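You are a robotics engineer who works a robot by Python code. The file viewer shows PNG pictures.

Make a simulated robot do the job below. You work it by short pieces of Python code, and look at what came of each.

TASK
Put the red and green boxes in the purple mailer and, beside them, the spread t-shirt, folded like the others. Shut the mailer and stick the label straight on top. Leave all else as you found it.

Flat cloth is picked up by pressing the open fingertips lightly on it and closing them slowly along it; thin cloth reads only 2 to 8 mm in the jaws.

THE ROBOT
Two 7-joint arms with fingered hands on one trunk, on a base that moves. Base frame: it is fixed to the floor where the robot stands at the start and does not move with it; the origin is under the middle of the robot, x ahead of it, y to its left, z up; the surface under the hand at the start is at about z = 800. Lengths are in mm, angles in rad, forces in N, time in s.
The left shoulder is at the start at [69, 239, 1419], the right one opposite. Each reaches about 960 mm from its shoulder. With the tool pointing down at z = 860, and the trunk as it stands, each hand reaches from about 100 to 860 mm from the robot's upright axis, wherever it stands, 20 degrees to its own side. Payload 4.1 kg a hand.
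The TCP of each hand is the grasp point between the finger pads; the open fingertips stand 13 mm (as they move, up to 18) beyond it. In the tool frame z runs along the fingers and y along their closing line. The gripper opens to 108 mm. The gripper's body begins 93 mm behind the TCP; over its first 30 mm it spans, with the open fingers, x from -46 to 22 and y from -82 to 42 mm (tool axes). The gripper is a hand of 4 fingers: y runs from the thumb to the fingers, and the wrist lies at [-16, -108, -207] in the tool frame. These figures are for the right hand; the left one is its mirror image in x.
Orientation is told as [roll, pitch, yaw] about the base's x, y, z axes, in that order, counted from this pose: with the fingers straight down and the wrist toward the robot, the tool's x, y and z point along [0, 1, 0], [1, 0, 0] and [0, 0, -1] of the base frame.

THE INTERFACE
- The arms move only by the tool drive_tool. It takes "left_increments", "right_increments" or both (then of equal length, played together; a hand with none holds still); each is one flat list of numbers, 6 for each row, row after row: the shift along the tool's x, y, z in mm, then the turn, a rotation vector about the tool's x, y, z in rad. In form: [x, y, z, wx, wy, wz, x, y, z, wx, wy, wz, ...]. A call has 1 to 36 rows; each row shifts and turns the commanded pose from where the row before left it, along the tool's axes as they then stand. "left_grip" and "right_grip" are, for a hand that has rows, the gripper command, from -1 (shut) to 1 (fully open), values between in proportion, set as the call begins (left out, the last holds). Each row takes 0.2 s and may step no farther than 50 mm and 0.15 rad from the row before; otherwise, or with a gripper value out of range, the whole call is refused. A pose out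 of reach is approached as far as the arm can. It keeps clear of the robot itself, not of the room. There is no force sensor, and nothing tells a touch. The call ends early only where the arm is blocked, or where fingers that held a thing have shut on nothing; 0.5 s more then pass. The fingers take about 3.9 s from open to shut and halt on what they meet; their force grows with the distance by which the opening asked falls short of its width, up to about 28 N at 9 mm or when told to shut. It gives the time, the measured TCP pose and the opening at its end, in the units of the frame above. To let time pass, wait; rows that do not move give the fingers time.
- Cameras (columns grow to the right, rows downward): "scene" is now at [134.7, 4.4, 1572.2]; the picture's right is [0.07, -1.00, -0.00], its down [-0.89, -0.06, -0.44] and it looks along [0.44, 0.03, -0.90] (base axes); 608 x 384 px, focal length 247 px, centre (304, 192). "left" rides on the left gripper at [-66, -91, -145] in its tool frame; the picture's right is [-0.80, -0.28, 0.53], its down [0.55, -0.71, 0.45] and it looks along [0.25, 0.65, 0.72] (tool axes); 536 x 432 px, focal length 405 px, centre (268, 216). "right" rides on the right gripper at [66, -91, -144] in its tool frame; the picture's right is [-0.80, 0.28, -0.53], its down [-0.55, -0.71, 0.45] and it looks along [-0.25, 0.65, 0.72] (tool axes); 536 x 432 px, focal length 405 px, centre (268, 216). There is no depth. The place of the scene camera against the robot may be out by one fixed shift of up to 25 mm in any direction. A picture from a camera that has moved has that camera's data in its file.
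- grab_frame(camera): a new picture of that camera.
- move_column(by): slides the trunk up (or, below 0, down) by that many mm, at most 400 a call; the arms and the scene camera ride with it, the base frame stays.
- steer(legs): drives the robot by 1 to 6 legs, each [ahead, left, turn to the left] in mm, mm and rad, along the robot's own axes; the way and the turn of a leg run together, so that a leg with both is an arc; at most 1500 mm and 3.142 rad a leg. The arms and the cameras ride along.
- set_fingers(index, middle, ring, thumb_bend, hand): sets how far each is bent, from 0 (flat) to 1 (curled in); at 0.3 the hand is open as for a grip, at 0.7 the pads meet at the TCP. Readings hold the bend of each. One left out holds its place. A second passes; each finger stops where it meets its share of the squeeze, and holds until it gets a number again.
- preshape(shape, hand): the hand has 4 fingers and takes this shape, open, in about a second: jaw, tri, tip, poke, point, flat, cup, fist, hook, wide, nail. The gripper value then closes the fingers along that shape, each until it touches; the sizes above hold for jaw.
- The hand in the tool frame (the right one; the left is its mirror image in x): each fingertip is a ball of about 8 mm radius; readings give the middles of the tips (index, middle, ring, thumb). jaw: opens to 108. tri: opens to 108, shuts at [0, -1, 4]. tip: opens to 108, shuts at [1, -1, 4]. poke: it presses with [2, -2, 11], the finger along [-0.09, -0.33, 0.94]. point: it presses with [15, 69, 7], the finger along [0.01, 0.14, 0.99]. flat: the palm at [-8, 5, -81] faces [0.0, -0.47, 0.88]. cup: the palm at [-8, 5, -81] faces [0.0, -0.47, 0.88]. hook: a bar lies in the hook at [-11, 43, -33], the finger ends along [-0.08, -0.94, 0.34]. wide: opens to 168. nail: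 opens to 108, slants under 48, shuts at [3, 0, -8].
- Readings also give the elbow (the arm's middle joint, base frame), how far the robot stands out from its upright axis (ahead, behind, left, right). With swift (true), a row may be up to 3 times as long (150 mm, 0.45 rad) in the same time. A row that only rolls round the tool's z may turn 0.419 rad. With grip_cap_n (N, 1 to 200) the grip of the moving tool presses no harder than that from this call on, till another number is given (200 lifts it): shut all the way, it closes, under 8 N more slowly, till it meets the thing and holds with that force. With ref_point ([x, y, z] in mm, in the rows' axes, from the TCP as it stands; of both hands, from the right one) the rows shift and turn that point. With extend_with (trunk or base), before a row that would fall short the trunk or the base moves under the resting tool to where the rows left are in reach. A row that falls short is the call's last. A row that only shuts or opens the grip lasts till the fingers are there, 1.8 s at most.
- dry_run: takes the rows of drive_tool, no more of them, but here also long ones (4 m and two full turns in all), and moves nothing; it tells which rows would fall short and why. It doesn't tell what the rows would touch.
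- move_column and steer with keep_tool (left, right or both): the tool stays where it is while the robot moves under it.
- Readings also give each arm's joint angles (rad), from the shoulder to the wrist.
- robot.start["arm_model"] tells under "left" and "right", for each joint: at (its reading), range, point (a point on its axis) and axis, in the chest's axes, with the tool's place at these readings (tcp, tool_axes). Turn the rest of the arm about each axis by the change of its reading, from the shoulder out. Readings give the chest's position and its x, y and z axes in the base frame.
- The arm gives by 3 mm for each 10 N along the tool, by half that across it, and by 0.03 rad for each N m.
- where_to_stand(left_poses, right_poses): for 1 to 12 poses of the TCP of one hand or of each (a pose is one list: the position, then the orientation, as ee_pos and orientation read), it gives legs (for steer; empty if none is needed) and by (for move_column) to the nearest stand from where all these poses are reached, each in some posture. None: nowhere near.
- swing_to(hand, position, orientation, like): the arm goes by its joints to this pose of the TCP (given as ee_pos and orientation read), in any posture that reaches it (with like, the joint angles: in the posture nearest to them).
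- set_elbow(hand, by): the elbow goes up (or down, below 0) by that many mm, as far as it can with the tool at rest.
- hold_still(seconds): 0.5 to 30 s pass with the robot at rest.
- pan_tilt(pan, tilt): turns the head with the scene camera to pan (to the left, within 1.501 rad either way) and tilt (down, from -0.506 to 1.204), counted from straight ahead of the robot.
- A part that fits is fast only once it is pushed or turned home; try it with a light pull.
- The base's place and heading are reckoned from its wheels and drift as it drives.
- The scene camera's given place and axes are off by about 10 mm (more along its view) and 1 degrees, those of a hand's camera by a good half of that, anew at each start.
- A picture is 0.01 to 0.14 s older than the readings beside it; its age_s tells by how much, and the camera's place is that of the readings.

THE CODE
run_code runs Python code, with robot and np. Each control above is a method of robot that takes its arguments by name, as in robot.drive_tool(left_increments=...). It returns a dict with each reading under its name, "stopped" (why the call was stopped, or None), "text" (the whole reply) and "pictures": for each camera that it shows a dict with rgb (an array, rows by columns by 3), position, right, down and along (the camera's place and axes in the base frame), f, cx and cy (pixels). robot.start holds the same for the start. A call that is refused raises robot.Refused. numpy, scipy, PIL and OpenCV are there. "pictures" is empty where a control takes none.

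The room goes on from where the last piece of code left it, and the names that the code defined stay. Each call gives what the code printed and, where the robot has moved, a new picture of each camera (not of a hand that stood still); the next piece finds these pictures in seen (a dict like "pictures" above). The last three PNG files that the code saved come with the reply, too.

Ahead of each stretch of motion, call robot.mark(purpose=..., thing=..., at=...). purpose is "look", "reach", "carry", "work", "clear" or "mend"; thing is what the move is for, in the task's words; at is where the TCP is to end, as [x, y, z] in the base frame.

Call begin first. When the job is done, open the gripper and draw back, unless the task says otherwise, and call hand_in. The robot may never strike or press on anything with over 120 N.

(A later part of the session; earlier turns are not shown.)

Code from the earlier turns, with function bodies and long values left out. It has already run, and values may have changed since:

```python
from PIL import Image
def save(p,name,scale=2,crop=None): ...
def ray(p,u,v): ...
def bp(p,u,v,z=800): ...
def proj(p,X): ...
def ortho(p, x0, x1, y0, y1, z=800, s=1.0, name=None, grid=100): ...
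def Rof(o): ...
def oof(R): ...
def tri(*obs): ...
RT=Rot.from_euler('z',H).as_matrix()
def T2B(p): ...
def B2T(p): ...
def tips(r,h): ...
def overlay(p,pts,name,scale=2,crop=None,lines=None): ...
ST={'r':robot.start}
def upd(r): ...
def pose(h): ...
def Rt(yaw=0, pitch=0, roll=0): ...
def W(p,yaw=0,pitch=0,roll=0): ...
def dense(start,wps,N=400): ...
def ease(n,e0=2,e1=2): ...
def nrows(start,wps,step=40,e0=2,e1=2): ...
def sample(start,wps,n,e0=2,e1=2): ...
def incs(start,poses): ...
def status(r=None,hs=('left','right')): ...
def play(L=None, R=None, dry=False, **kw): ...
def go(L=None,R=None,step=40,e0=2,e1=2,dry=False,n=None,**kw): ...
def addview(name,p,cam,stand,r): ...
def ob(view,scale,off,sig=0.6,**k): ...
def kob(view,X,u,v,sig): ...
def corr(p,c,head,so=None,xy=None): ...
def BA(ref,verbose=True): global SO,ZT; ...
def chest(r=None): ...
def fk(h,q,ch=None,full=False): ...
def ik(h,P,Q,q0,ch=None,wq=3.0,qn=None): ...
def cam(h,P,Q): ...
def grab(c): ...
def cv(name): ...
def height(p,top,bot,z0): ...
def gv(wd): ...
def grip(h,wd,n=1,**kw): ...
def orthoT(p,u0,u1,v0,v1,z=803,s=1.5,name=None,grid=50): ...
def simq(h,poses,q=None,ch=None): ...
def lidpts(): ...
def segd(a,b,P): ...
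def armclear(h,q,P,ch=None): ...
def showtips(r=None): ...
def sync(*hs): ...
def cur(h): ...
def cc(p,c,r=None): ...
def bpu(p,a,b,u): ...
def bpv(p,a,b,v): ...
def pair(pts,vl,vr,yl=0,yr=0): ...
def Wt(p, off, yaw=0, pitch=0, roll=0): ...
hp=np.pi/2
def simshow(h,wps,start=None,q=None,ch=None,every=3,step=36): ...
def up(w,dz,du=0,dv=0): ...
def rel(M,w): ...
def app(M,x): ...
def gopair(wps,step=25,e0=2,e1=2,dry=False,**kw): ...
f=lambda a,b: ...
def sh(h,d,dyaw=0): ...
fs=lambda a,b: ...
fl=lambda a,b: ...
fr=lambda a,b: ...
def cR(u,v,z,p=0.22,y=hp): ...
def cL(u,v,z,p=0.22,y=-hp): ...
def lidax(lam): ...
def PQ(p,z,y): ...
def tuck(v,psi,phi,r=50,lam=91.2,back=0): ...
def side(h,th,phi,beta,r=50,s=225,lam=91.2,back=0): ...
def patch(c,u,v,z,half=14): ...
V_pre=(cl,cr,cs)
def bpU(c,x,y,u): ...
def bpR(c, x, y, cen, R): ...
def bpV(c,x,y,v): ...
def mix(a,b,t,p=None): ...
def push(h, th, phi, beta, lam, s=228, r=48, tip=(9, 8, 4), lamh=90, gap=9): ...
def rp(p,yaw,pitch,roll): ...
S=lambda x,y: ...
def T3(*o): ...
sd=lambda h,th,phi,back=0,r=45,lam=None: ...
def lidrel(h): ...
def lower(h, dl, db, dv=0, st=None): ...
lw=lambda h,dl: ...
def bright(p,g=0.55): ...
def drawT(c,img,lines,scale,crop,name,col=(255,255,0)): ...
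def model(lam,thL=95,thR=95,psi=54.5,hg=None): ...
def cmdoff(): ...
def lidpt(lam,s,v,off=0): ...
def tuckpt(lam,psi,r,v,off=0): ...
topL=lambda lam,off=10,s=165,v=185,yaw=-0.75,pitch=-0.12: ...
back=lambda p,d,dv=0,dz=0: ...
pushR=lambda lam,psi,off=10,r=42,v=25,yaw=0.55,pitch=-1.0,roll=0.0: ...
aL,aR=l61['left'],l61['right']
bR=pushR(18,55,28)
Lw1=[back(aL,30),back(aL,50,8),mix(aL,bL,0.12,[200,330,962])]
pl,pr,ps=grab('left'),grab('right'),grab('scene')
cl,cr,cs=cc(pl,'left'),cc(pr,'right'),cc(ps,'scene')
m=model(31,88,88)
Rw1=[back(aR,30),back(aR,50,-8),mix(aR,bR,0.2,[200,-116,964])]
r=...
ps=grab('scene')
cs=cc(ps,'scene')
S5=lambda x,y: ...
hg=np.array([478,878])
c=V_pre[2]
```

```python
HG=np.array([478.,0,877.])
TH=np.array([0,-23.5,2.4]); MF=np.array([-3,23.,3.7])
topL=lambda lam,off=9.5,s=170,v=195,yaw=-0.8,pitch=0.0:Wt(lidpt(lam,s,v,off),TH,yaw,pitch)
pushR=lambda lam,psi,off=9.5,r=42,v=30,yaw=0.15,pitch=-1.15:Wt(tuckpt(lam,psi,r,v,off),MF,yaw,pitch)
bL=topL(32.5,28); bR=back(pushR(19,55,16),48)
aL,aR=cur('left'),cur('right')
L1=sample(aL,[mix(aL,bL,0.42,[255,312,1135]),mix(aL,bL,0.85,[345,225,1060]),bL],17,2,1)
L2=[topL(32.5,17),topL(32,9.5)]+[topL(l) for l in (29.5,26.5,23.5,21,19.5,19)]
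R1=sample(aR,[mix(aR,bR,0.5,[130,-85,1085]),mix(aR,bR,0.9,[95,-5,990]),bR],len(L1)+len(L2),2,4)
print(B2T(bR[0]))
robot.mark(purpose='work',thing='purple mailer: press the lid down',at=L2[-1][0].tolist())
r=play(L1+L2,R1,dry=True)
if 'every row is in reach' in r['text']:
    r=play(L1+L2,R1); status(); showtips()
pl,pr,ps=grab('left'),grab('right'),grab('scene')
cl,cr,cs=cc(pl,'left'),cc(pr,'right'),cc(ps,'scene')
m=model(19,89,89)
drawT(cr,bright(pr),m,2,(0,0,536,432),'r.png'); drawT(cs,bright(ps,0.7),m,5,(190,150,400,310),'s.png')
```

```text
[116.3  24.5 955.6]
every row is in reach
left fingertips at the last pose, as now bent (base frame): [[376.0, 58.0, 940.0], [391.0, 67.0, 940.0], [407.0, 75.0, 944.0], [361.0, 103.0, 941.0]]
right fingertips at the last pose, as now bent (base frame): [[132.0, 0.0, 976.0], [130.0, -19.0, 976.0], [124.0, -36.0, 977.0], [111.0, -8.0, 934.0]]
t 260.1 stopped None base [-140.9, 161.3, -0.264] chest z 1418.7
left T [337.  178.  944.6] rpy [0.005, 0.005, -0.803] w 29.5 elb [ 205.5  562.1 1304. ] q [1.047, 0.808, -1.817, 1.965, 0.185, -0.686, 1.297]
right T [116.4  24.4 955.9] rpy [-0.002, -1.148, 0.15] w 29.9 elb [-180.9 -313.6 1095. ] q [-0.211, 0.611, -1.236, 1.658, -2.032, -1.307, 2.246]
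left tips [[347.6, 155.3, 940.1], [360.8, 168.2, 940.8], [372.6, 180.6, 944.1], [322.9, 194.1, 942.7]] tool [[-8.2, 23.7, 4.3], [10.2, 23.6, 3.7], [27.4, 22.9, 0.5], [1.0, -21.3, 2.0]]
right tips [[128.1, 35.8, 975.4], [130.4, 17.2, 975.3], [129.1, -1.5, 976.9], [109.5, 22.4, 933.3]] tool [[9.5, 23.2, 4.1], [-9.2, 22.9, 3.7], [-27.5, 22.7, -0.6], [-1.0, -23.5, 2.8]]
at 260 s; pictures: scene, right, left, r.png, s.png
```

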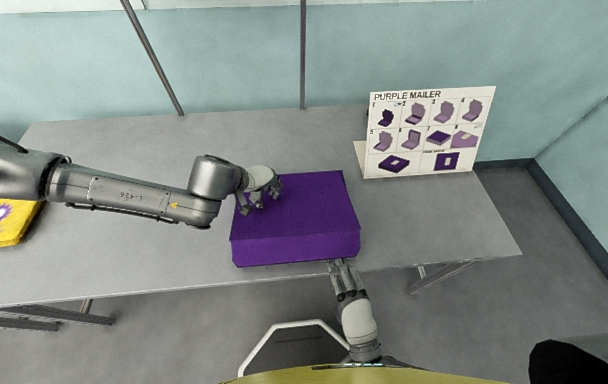

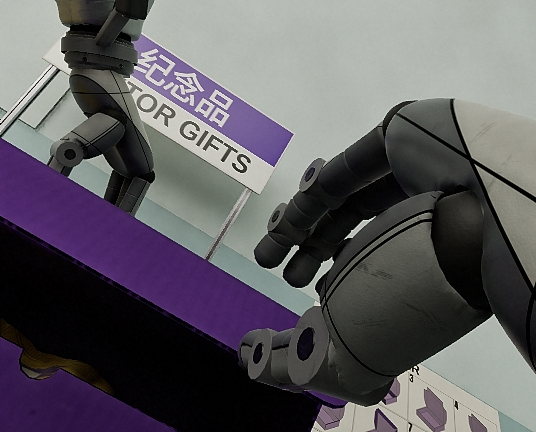

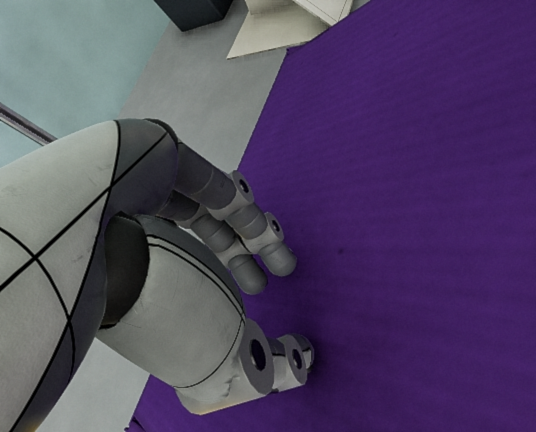

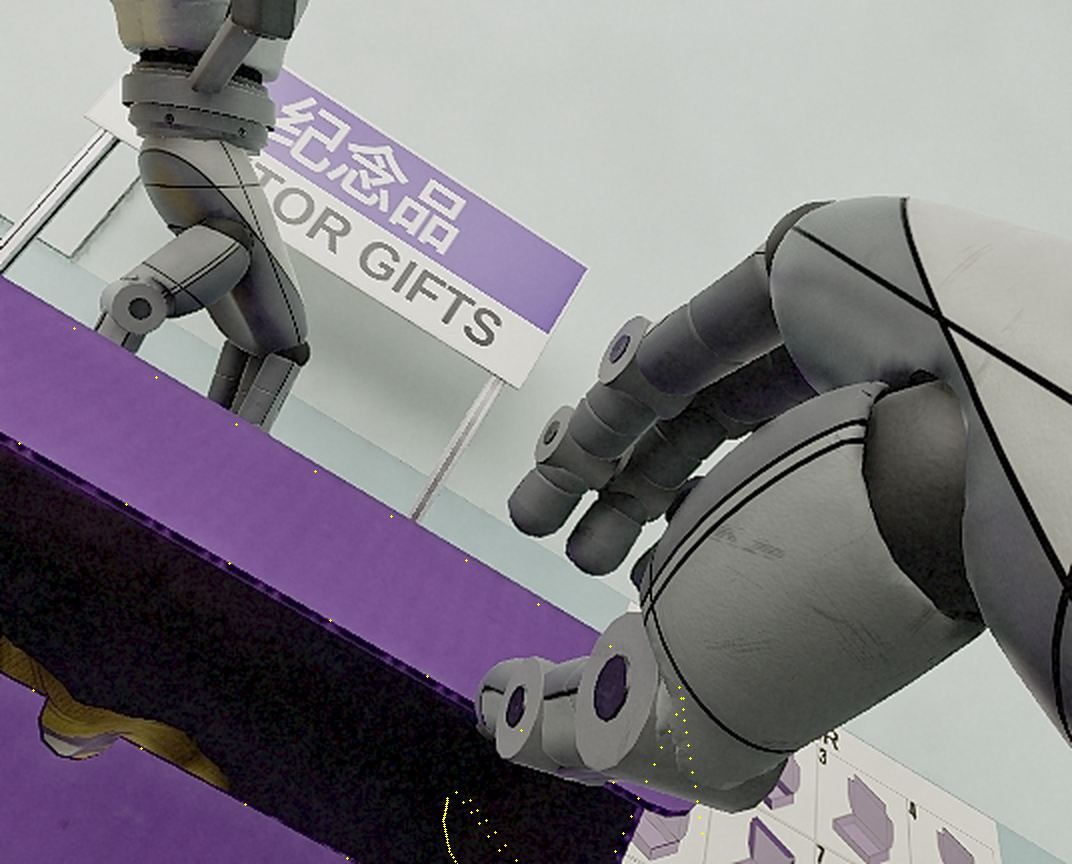

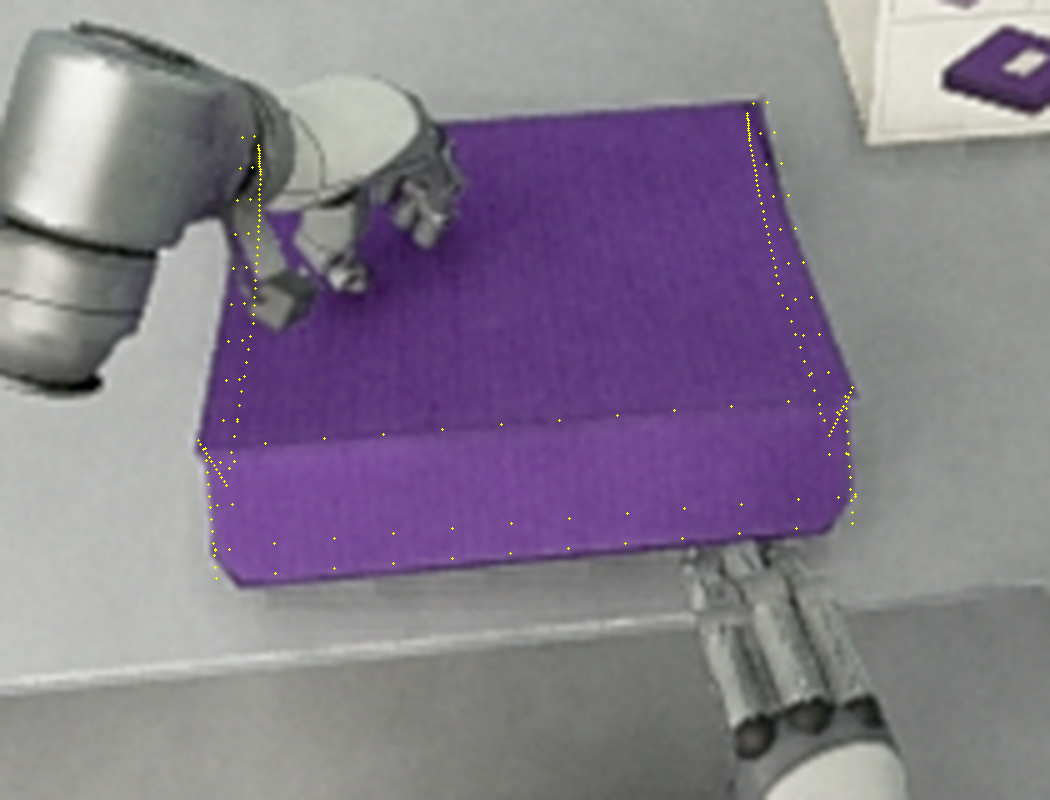

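```python
def line_uz(*obs):
    # line parallel to v seen by several cameras -> (u,z)
    A=[];b=[]
    for c,x,y in obs:
        o,d=ray(c,x,y); o=B2T(o); d=RT.T@d; n=np.array([d[2],-d[0]]); n/=np.linalg.norm(n); A.append(n); b.append(n@o[[0,2]])
    return np.linalg.lstsq(np.array(A),np.array(b),rcond=None)[0].round(1)
S5=lambda x,y:(190+x/5-.4,150+y/5-.4)
print('crease',line_uz((cr,415/2-.25,520/2-.25),(cs,*S5(640,416))),'model',tuckpt(19,55,0,0))
print('edge',line_uz((cr,330/2-.25,620/2-.25),(cs,*S5(640,545))),'model',tuckpt(19,55,66,0))
print('rim',bpU(cr,245/2,803/2,196),bpU(cr,33/2,688/2,196))
print('hinge',B2T(bp(cs,*S5(762,99),877)),B2T(bp(cl,288,47,877)))
```

```text
crease [213.4 969.8] model [216.1   0.  967.2]
edge [160.5 929. ] model [162.7   0.  928.4]
rim [196.   55.6 875.1] [196.  120.9 875.3]
hinge [479.3 -71.2 877. ] [477.3 -71.  877. ]
at 260 s; pictures: none, as the robot has not moved
```

```python
HG=np.array([477.,0,877.5])
robot.mark(purpose='work',thing='purple mailer: tuck the front flap in',at=pushR(10.5,106)[0].tolist())
R1=sample(cur('right'),[back(pushR(19,55,14),14),pushR(19,56),pushR(18.7,70),pushR(18.2,85),pushR(17.6,97),pushR(17,106)],12,2,2)
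L1=[cur('left')]*4+[topL(l) for l in np.linspace(19,17,8)]
r=play(L1,R1,dry=True)
if 'every row is in reach' in r['text']:
    r=play(L1,R1); status(); showtips()
pl,pr,ps=grab('left'),grab('right'),grab('scene')
cl,cr,cs=cc(pl,'left'),cc(pr,'right'),cc(ps,'scene')
m=model(17,89,89,100)
drawT(cr,bright(pr),m,2,(0,0,536,432),'r.png'); drawT(cs,bright(ps,0.7),m,5,(190,150,400,310),'s.png')
```

```text
every row is in reach
left fingertips at the last pose, as now bent (base frame): [[373.0, 59.0, 935.0], [388.0, 67.0, 935.0], [404.0, 76.0, 939.0], [359.0, 103.0, 936.0]]
right fingertips at the last pose, as now bent (base frame): [[204.0, -13.0, 917.0], [201.0, -32.0, 917.0], [196.0, -49.0, 919.0], [183.0, -21.0, 876.0]]
t 263.0 stopped None base [-140.9, 161.3, -0.264] chest z 1418.7
left T [333.8 178.7 938.4] rpy [0.003, 0.003, -0.803] w 31.0 elb [ 202.1  563.3 1297. ] q [1.028, 0.805, -1.812, 1.957, 0.168, -0.686, 1.297]
right T [188.   30.4 898. ] rpy [-0.004, -1.15, 0.151] w 29.2 elb [-129.5 -281.8 1071. ] q [-0.08, 0.51, -1.194, 1.401, -1.993, -1.286, 2.389]
left tips [[344.4, 156.0, 934.0], [357.6, 168.8, 934.7], [369.4, 181.3, 937.9], [318.2, 196.8, 934.4]] tool [[-8.2, 23.7, 4.3], [10.2, 23.6, 3.7], [27.4, 22.9, 0.5], [1.3, -23.9, 4.1]]
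right tips [[199.7, 41.8, 917.5], [202.1, 22.3, 917.3], [200.7, 4.6, 919.0], [181.2, 28.4, 875.4]] tool [[9.5, 23.2, 4.1], [-10.2, 22.8, 3.8], [-27.5, 22.7, -0.6], [-1.0, -23.5, 2.8]]
at 263 s; pictures: scene, right, left, r.png, s.png
```

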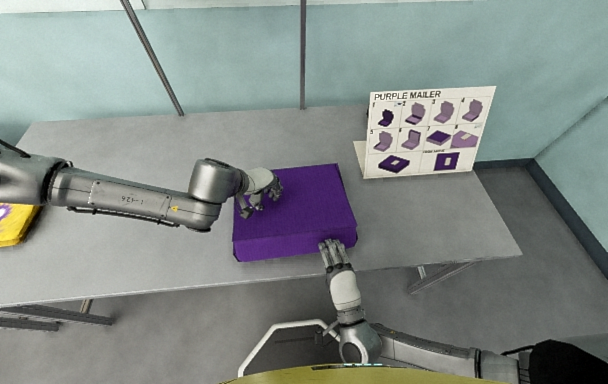

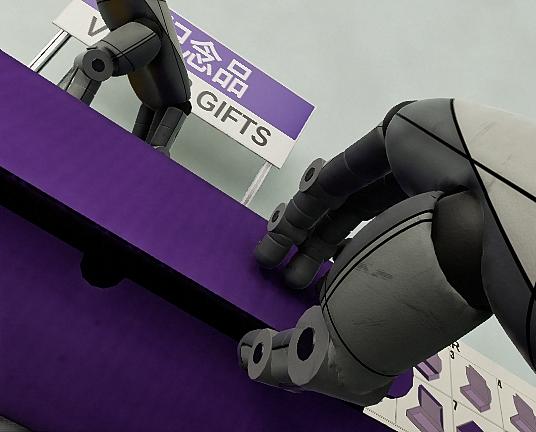

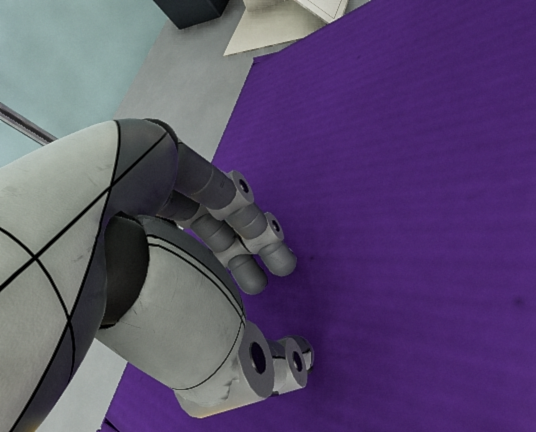

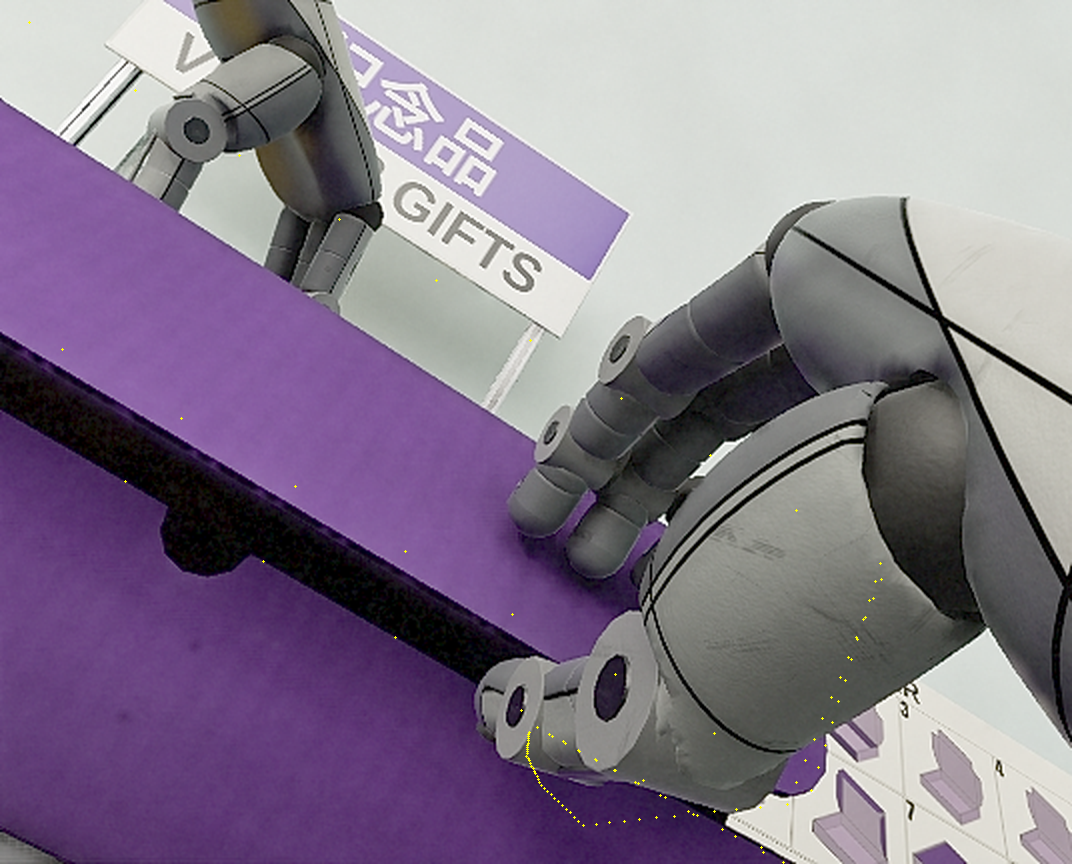

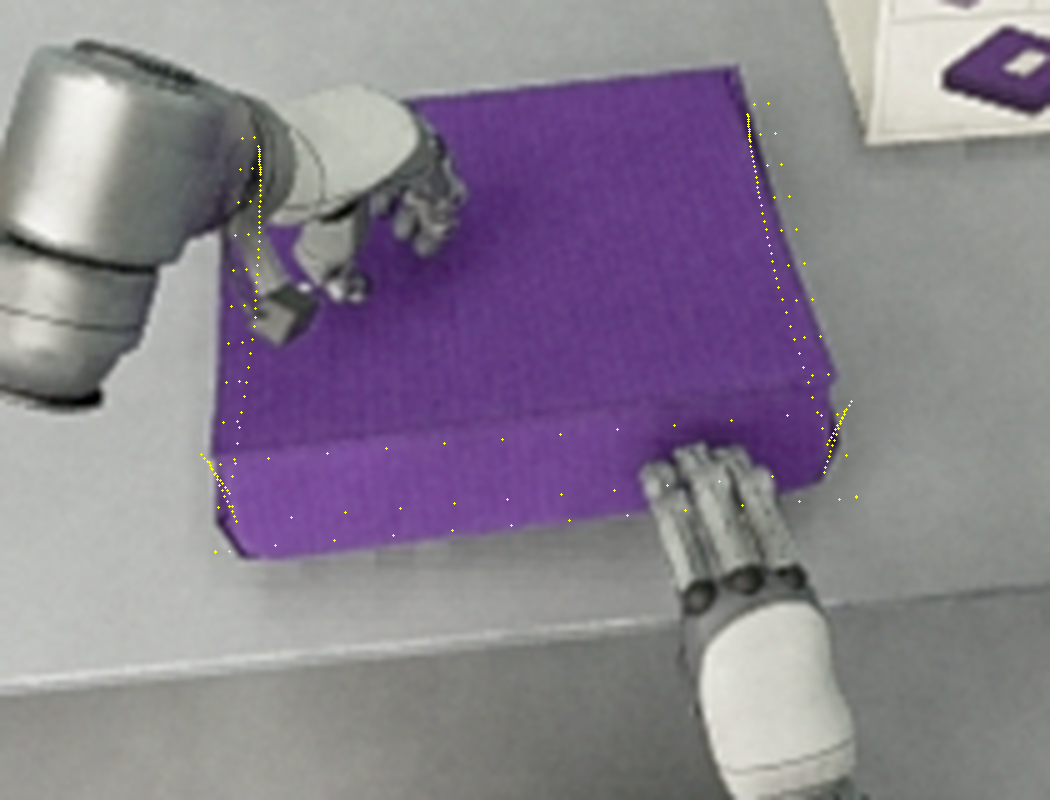

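```python
for nm,x,y,z in (('backR',738,66,877),('back mid',415,101,877),('frontL rim',217,522,875),('frontL bot',243,560,801),('front bot',600,513,801),('frontR bot',822,484,801)):
    print(nm,B2T(bp(cs,*S5(x,y),z)))
print('left cam backR',B2T(bp(cl,253,57,877)),B2T(bp(cl,216,160,877)))
print('crease',line_uz((cr,500/2-.25,417/2-.25),(cs,*S5(640,402))))
for x,y in ((2,100),(300,290),(520,430)): print('crease r',B2T(bp(cr,x/2,y/2,955)))
for x,y in ((2,412),(160,502),(255,555),(470,680)): print('rim r',B2T(bp(cr,x/2,y/2,875)))
for x,y in ((2,332),(300,510),(540,652)): print('edge r',[B2T(bp(cr,x/2,y/2,z)) for z in (893,897,901)])
print('crease s',B2T(bp(cs,*S5(212,456),955)),B2T(bp(cs,*S5(833,378),955)))
save(ps,'s.png',8,(215,150,375,275))
```

```text
backR [509.8 -59.3 877. ]
back mid [497.3 167.1 877. ]
frontL rim [211.1 283.8 875. ]
frontL bot [212.7 285.  801. ]
front bot [223.   65.6 801. ]
frontR bot [229.6 -76.3 801. ]
left cam backR [511.4 -60.  877. ] [497.1  62.8 877. ]
crease [233.2 942.3]
crease r [266.5 236.9 955. ]
crease r [270.9 132.5 955. ]
crease r [274.2  46.8 955. ]
rim r [216.8 157.7 875. ]
rim r [202.7 114.2 875. ]
rim r [181.6  88.7 875. ]
rim r [195.8  36.  875. ]
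edge r [array([245.3, 182.6, 893. ]), array([290.9, 204.1, 897. ]), array([336.6, 225.7, 901. ])]
edge r [array([253.5,  92.2, 893. ]), array([300.8,  96.1, 897. ]), array([348. , 100.1, 901. ])]
edge r [array([257. ,   9.2, 893. ]), array([304.9,  -3. , 897. ]), array([352.8, -15.2, 901. ])]
crease s [216.8 268.5 955. ] [232.4 -54.3 955. ]
at 263 s; pictures: s.png
```

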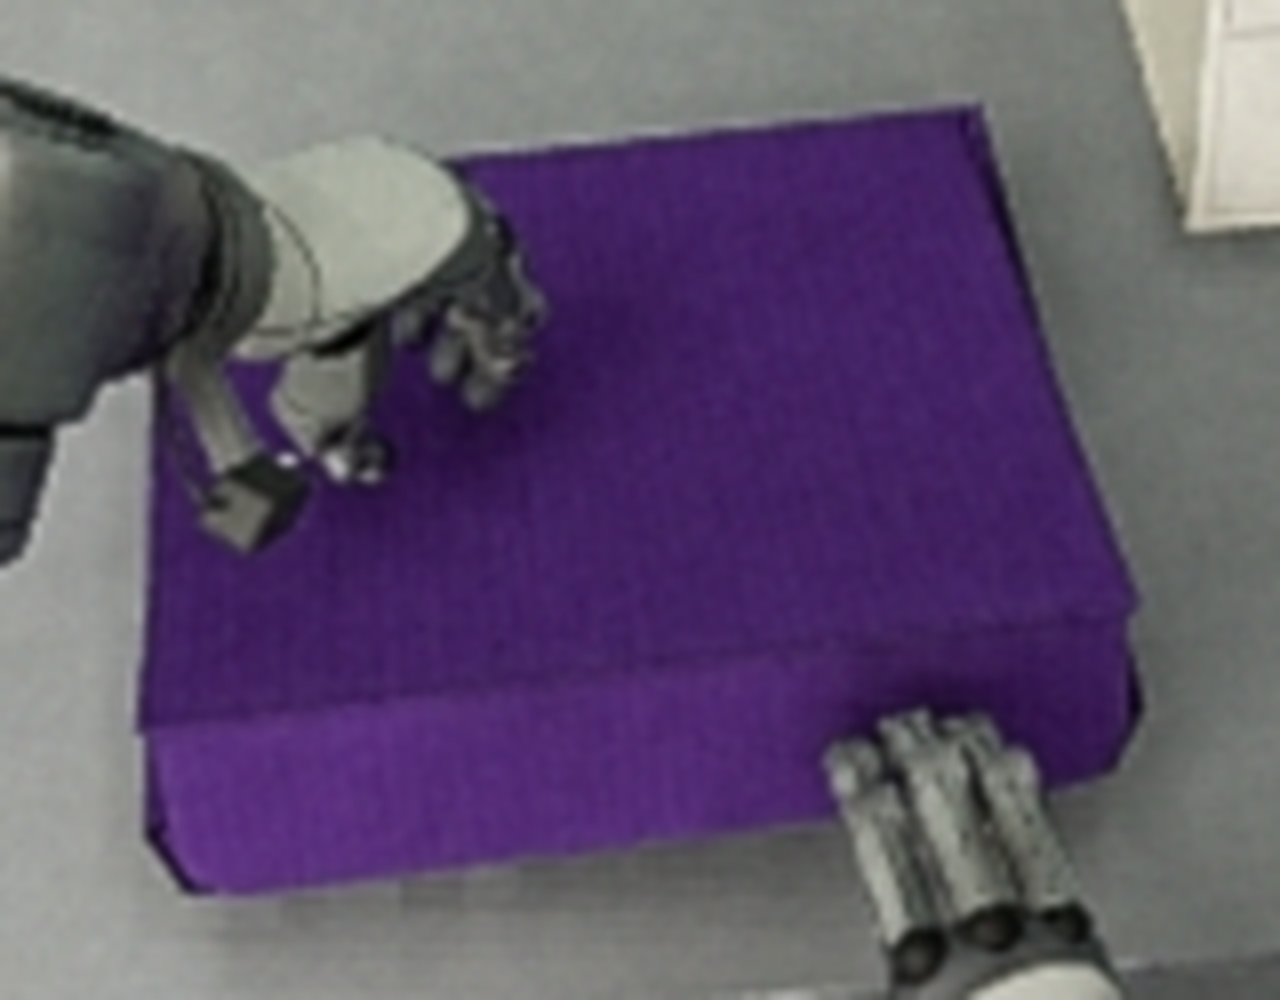

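```python
YB=-hp+0.10
robot.mark(purpose='reach',thing='purple mailer: back wall, to hold it',at=T2B([532,36,861]).tolist())
Lw=[W([345,172,956],-0.85,0),W([440,105,945],-1.2,0),W([518,48,908],-1.43,0),W([532,36,885],YB,0),W([532,36,861],YB,0)]
simshow('left',Lw,every=4)
r=go(Lw,None,step=30,dry=True)
if 'every row is in reach' in r['text']:
    r=go(Lw,None,step=30,left_grip=gv(70)); status(); showtips()
pl,pr,ps=grab('left'),grab('right'),grab('scene')
cl,cr,cs=cc(pl,'left'),cc(pr,'right'),cc(ps,'scene')
save(pl,'l.png',2); save(ps,'s.png',6,(205,130,385,280))
```

```text
l [339.  175.4 950. ] e 0.0 q [1.07, 0.81, -1.82, 1.95, 0.21, -0.66, 1.28] elb [ 207.7  561.1 1308.6] wr [ 277.6  265.9 1157. ]
l [434.3 109.1 946.1] e 0.0 q [1.38, 0.54, -2.1, 1.52, 0.55, -0.11, 1.04] elb [ 277.5  441.3 1372.6] wr [ 408.   215.3 1153.1]
l [530.   37.7 892.8] e 14.7 q [1.2, 0.0, -2.52, 0.26, 0.37, 0.78, 1.42] elb [ 235.4  277.  1247.4] wr [ 517.4  151.2 1105. ]
l [532.   36.  872.6] e 25.2 q [1.18, -0.01, -2.52, 0.27, 0.39, 0.74, 1.38] elb [ 230.4  277.5 1238.6] wr [ 509.1  152.2 1089. ]
l [532.  36. 861.] e 29.8 q [1.16, -0.01, -2.52, 0.27, 0.4, 0.72, 1.36] elb [ 227.5  278.1 1233.6] wr [ 504.1  153.4 1079.5]
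left hand would fall short: row 10, 11, 12 (row 10: joint 3 at its end (1 is at the shoulder); short by 17.0 mm and 0.017 rad; the last pose is in reach with the trunk moved by -100.0 mm; with extend_with the robot looks for a place from which the rows are in reach)
left fingertips at the last pose, as now bent (base frame): [[510.0, -129.0, 857.0], [528.0, -132.0, 857.0], [545.0, -135.0, 861.0], [527.0, -85.0, 858.0]]
at 263 s; pictures: scene, l.png, s.png
```

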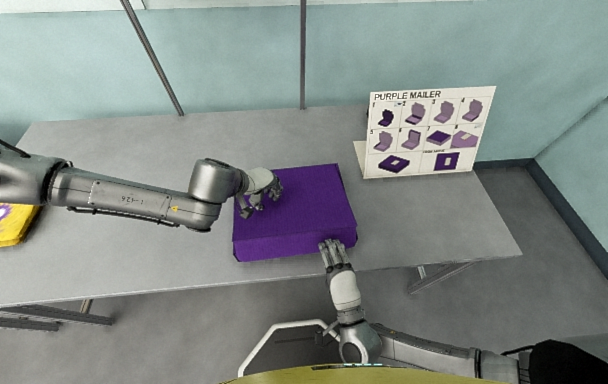

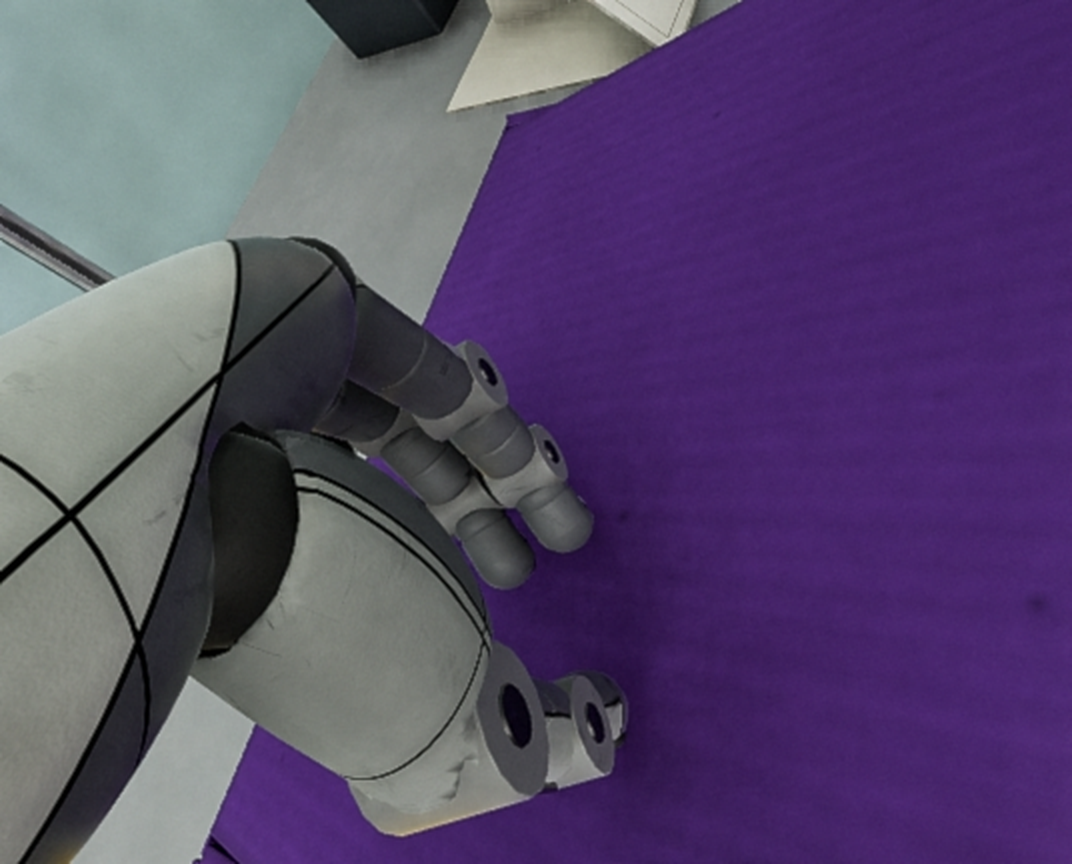

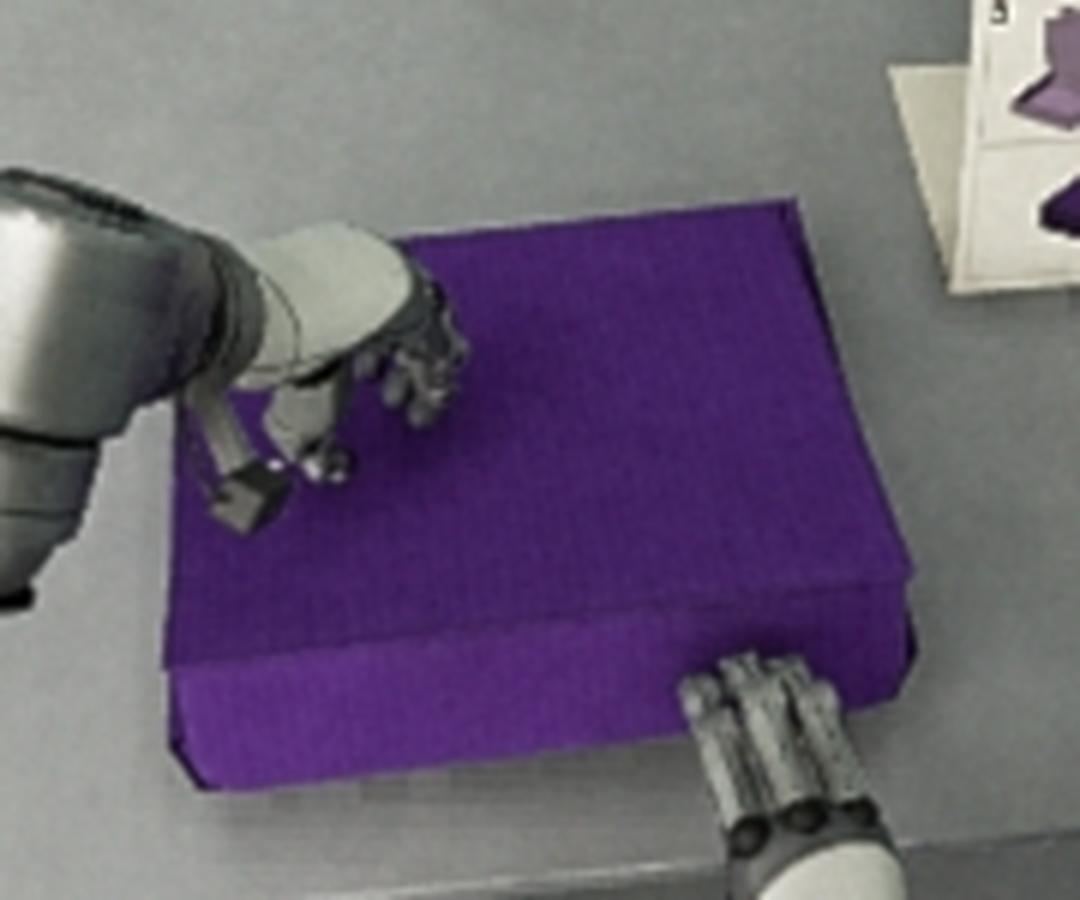

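```python
c0,C0=chest(); ch=(c0+[0,0,-110],C0)
Lw=[W([345,172,956],-0.85,0),W([440,105,945],-1.2,-0.05),W([518,50,910],-1.43,-0.1),W([532,40,885],YB,-0.1),W([532,40,861],YB,-0.1)]
q,e=ik('left',*cur('left'),np.array(ST['r']['left_joint angles']),ch); simshow('left',Lw,q=q,ch=ch,every=4)
q,e=ik('right',*cur('right'),np.array(ST['r']['right_joint angles']),ch); print(q.round(2),e)
r=upd(robot.move_column(by=-110,keep_tool='both')); status(); o=cmdoff()
r=go(Lw,None,step=30,dry=True)
if 'every row is in reach' in r['text']:
    r=go(Lw,None,step=30,left_grip=gv(70)); status(); showtips()
pl,pr,ps=grab('left'),grab('right'),grab('scene')
cl,cr,cs=cc(pl,'left'),cc(pr,'right'),cc(ps,'scene')
save(pl,'l.png',2); save(ps,'s.png',5,(185,100,405,280))
```

```text
l [339.  175.4 950. ] e 0.0 q [1.28, 0.92, -1.82, 2.19, 0.41, -0.74, 1.26] elb [ 220.3  575.4 1286.4] wr [ 277.5  265.9 1157. ]
l [433.9 109.3 946.1] e 0.0 q [1.55, 0.68, -2.05, 1.76, 0.74, -0.17, 0.92] elb [ 273.9  472.5 1343.9] wr [ 403.9  224.4 1147.8]
l [530.2  41.3 893.1] e 0.0 q [1.56, 0.2, -2.52, 0.91, 0.75, 0.62, 1.12] elb [ 288.   307.8 1284.8] wr [ 532.   170.6 1088.3]
l [532.  40. 861.] e 0.0 q [1.46, 0.15, -2.52, 0.73, 0.67, 0.68, 1.18] elb [ 279.4  302.3 1239.2] wr [ 535.4  169.3 1056.2]
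[-0.1  0.6 -1.2  1.8 -1.9 -1.2  2.1] 0.03271465785875916
t 265.1 stopped None base [-140.9, 161.3, -0.264] chest z 1310.5
left T [333.7 178.8 939.5] rpy [0.003, 0.003, -0.803] w 31.0 elb [ 218.  577. 1278.] q [1.255, 0.922, -1.826, 2.197, 0.351, -0.768, 1.304]
right T [188.1  30.3 898.8] rpy [-0.003, -1.147, 0.151] w 29.5 elb [-147.  -319.8  984. ] q [-0.131, 0.623, -1.161, 1.81, -1.897, -1.161, 2.115]
left internal - tracked [-0.3 -0.1  0.7]
right internal - tracked [-0.3 -0.2  0.7]
every row is in reach
left fingertips at the last pose, as now bent (base frame): [[511.0, -125.0, 859.0], [529.0, -128.0, 859.0], [546.0, -131.0, 863.0], [528.0, -81.0, 856.0]]
t 268.0 stopped None base [-140.9, 161.3, -0.264] chest z 1308.2
left T [531.4  38.5 860.4] rpy [0.0, -0.098, -1.474] w 69.5 elb [ 282.9  308.6 1245. ] q [1.463, 0.175, -2.461, 0.777, 0.607, 0.642, 1.182]
right T [188.3  29.6 898.3] rpy [-0.0, -1.148, 0.15] w 29.5 elb [-148.  -320.1  982. ] q [-0.134, 0.621, -1.155, 1.815, -1.901, -1.155, 2.112]
left tips [[527.3, -3.9, 861.0], [546.2, -3.7, 861.4], [563.0, -1.7, 864.3], [531.8, 81.2, 852.7]] tool [[-8.2, 41.7, 3.5], [10.7, 43.4, 3.3], [27.6, 43.3, 0.3], [4.6, -43.0, 3.5]]
right tips [[200.0, 41.0, 917.8], [202.5, 21.1, 916.4], [201.1, 3.7, 919.2], [181.5, 27.6, 875.7]] tool [[9.5, 23.2, 4.1], [-10.5, 21.7, 4.2], [-27.5, 22.7, -0.6], [-1.0, -23.5, 2.8]]
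at 268 s; pictures: scene, left, l.png, s.png
```

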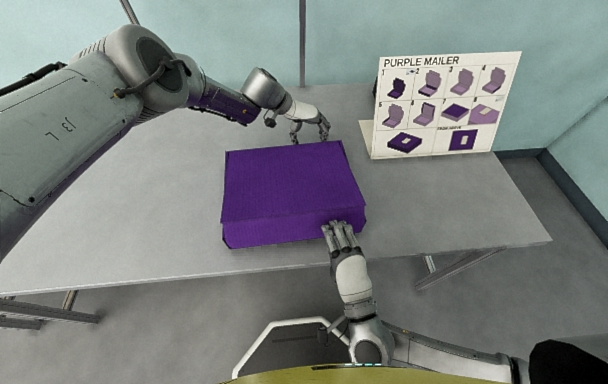

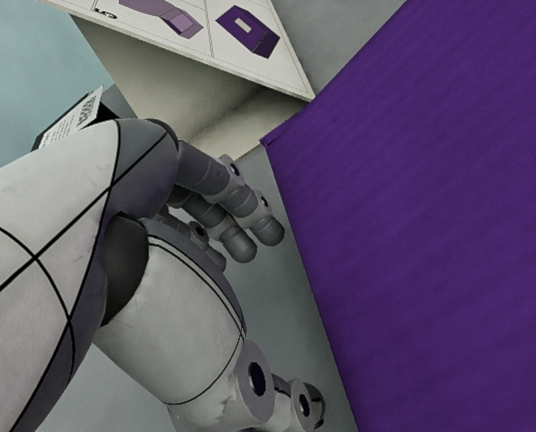

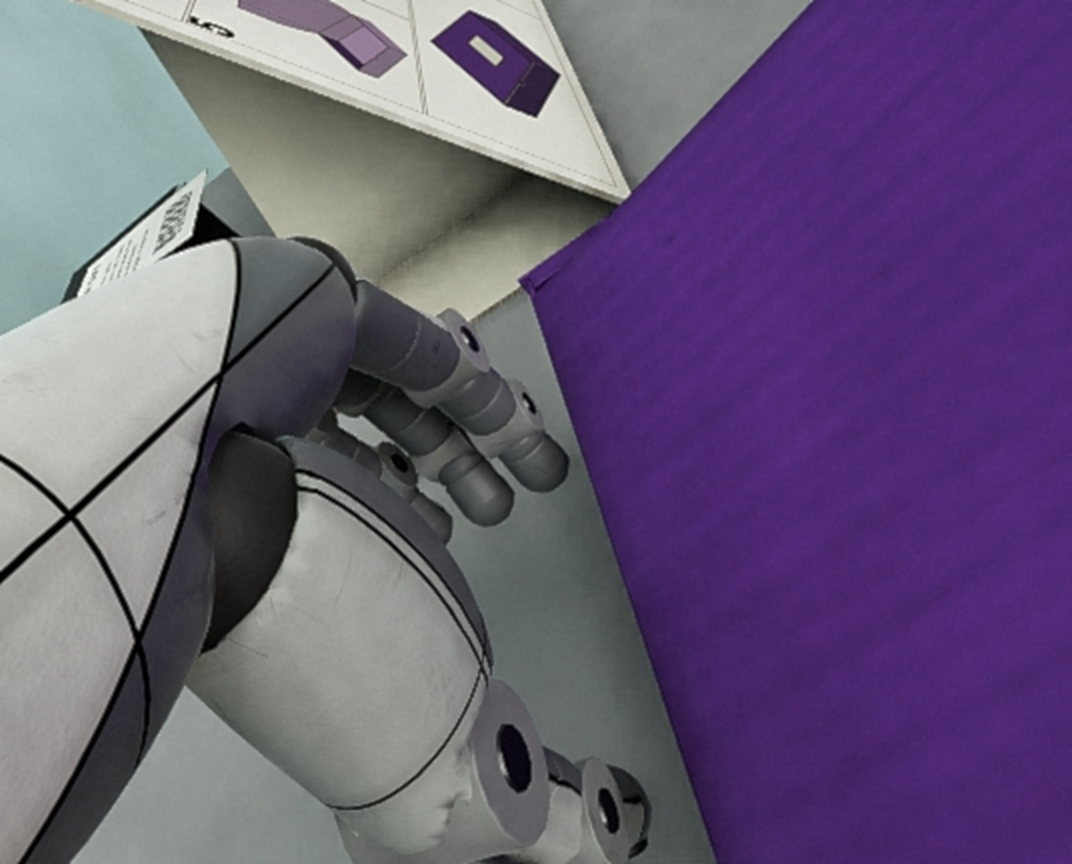

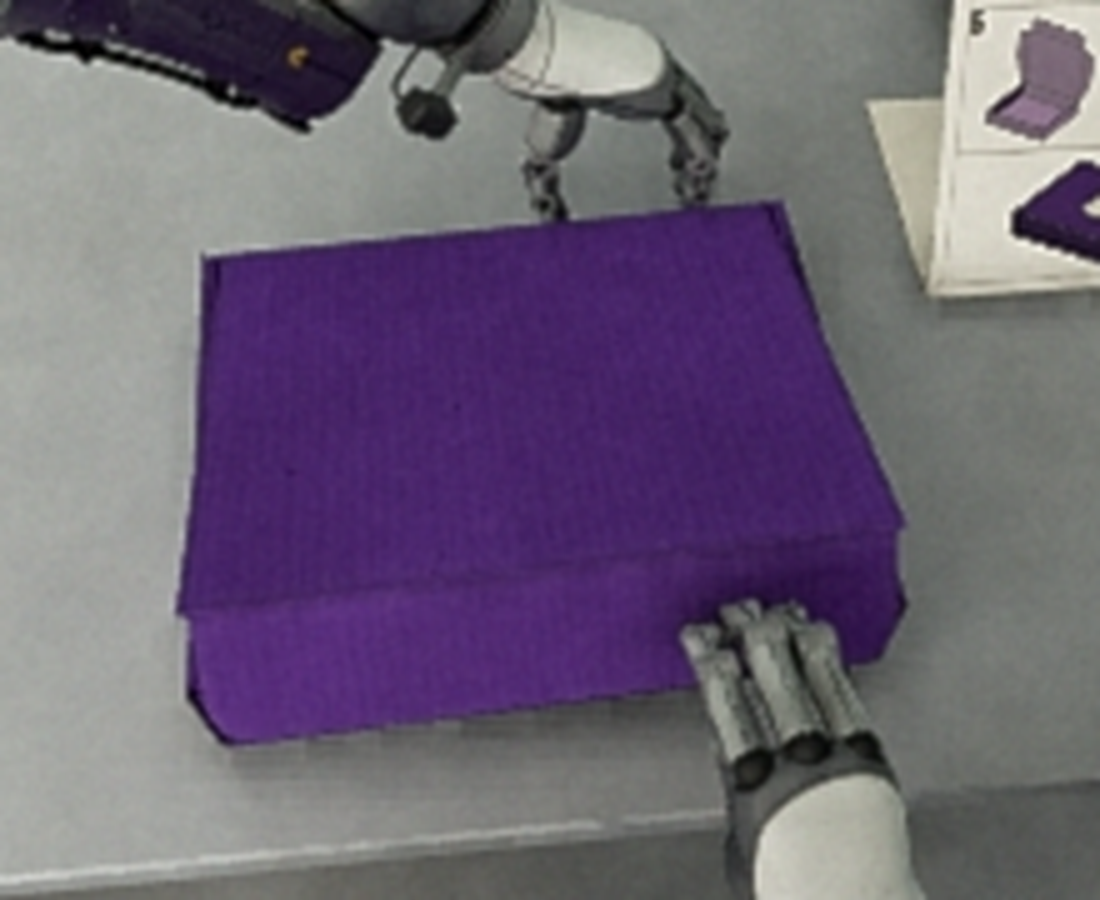

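```python
V_lab1=(cl,cs)
robot.mark(purpose='work',thing='purple mailer: tuck the front flap in',at=T2B([504,40,861]).tolist())
R0=cur('right'); L0=cur('left')
r=go([up(L0,0,-28)],[up(R0,1,0),up(R0,4.5,1)],n=7,e0=1,e1=2); status(); showtips()
pl,pr,ps=grab('left'),grab('right'),grab('scene')
cl,cr,cs=cc(pl,'left'),cc(pr,'right'),cc(ps,'scene')
Image.fromarray(bright(pr)).resize((1072,864),Image.LANCZOS).save('r.png'); save(bright(ps,0.7),'s.png',5,(185,100,405,280))
```

```text
t 269.9 stopped None base [-140.9, 161.3, -0.264] chest z 1309.1
Traceback (most recent call last):
  File "code123", line 4, in <module>
    r=go([up(L0,0,-28)],[up(R0,1,0),up(R0,4.5,1)],n=7,e0=1,e1=2); status(); showtips()
                                                                  ~~~~~~^^
  File "code6", line 44, in status
    R=Rof(r[h+'_orientation'])
  File "code4", line 4, in Rof
    def Rof(o): return Rot.from_euler('xyz',o).as_matrix()@R0
                       ~~~~~~~~~~~~~~~~~~~~~~~~~~~~~~~~~~~^~~
ValueError: setting an array element with a sequence. The requested array has an inhomogeneous shape after 2 dimensions. The detected shape was (2, 3) + inhomogeneous part.
at 270 s; pictures: scene, right, left
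```

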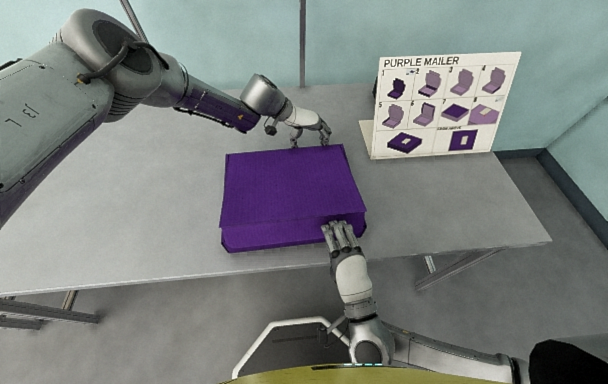

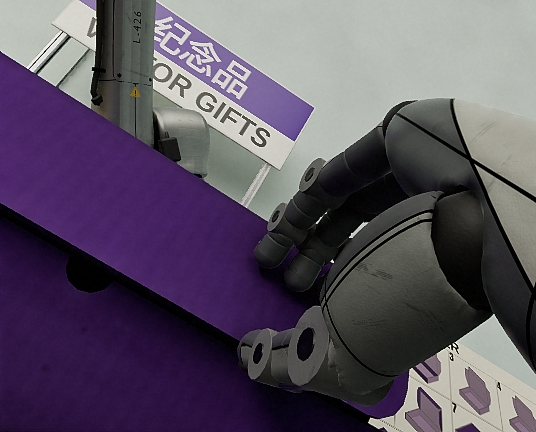

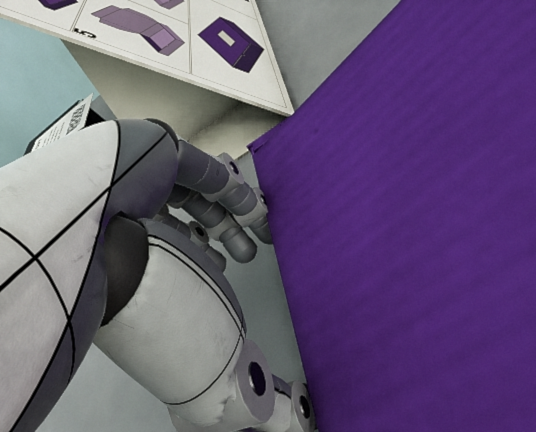

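```python
R0=np.array([[0,1,0],[1,0,0],[0,0,-1]],float).T
status(); showtips(); print(B2T(cur('left')[0]),B2T(cur('right')[0]))
pl,pr,ps=grab('left'),grab('right'),grab('scene')
cl,cr,cs=cc(pl,'left'),cc(pr,'right'),cc(ps,'scene')
Image.fromarray(bright(pr)).resize((1072,864),Image.LANCZOS).save('r.png'); save(bright(ps,0.7),'s.png',6,(200,120,390,270))
```

```text
t 269.9 stopped None base [-140.9, 161.3, -0.264] chest z 1309.1
left T [506.   39.3 860.9] rpy [0.002, -0.096, -1.461] w 70.9 elb [ 287.2  342.  1257. ] q [1.457, 0.274, -2.288, 0.965, 0.422, 0.485, 1.21]
right T [187.8  30.2 902. ] rpy [-0.004, -1.148, 0.153] w 29.2 elb [-149.  -320.3  983. ] q [-0.138, 0.623, -1.155, 1.824, -1.899, -1.154, 2.103]
left tips [[503.3, -4.7, 860.3], [521.4, -2.8, 861.8], [538.1, -0.6, 864.8], [505.9, 82.0, 853.3]] tool [[-7.5, 43.2, 4.7], [10.7, 43.4, 3.3], [27.6, 43.3, 0.3], [4.6, -43.0, 3.5]]
right tips [[199.4, 41.6, 921.5], [199.8, 22.3, 918.5], [200.5, 4.3, 923.0], [180.9, 28.1, 879.4]] tool [[9.5, 23.2, 4.1], [-9.6, 19.4, 3.0], [-27.5, 22.7, -0.6], [-1.0, -23.5, 2.8]]
[504.  40. 861.] [189.8  31.1 901.7]
at 270 s; pictures: r.png, s.png
```

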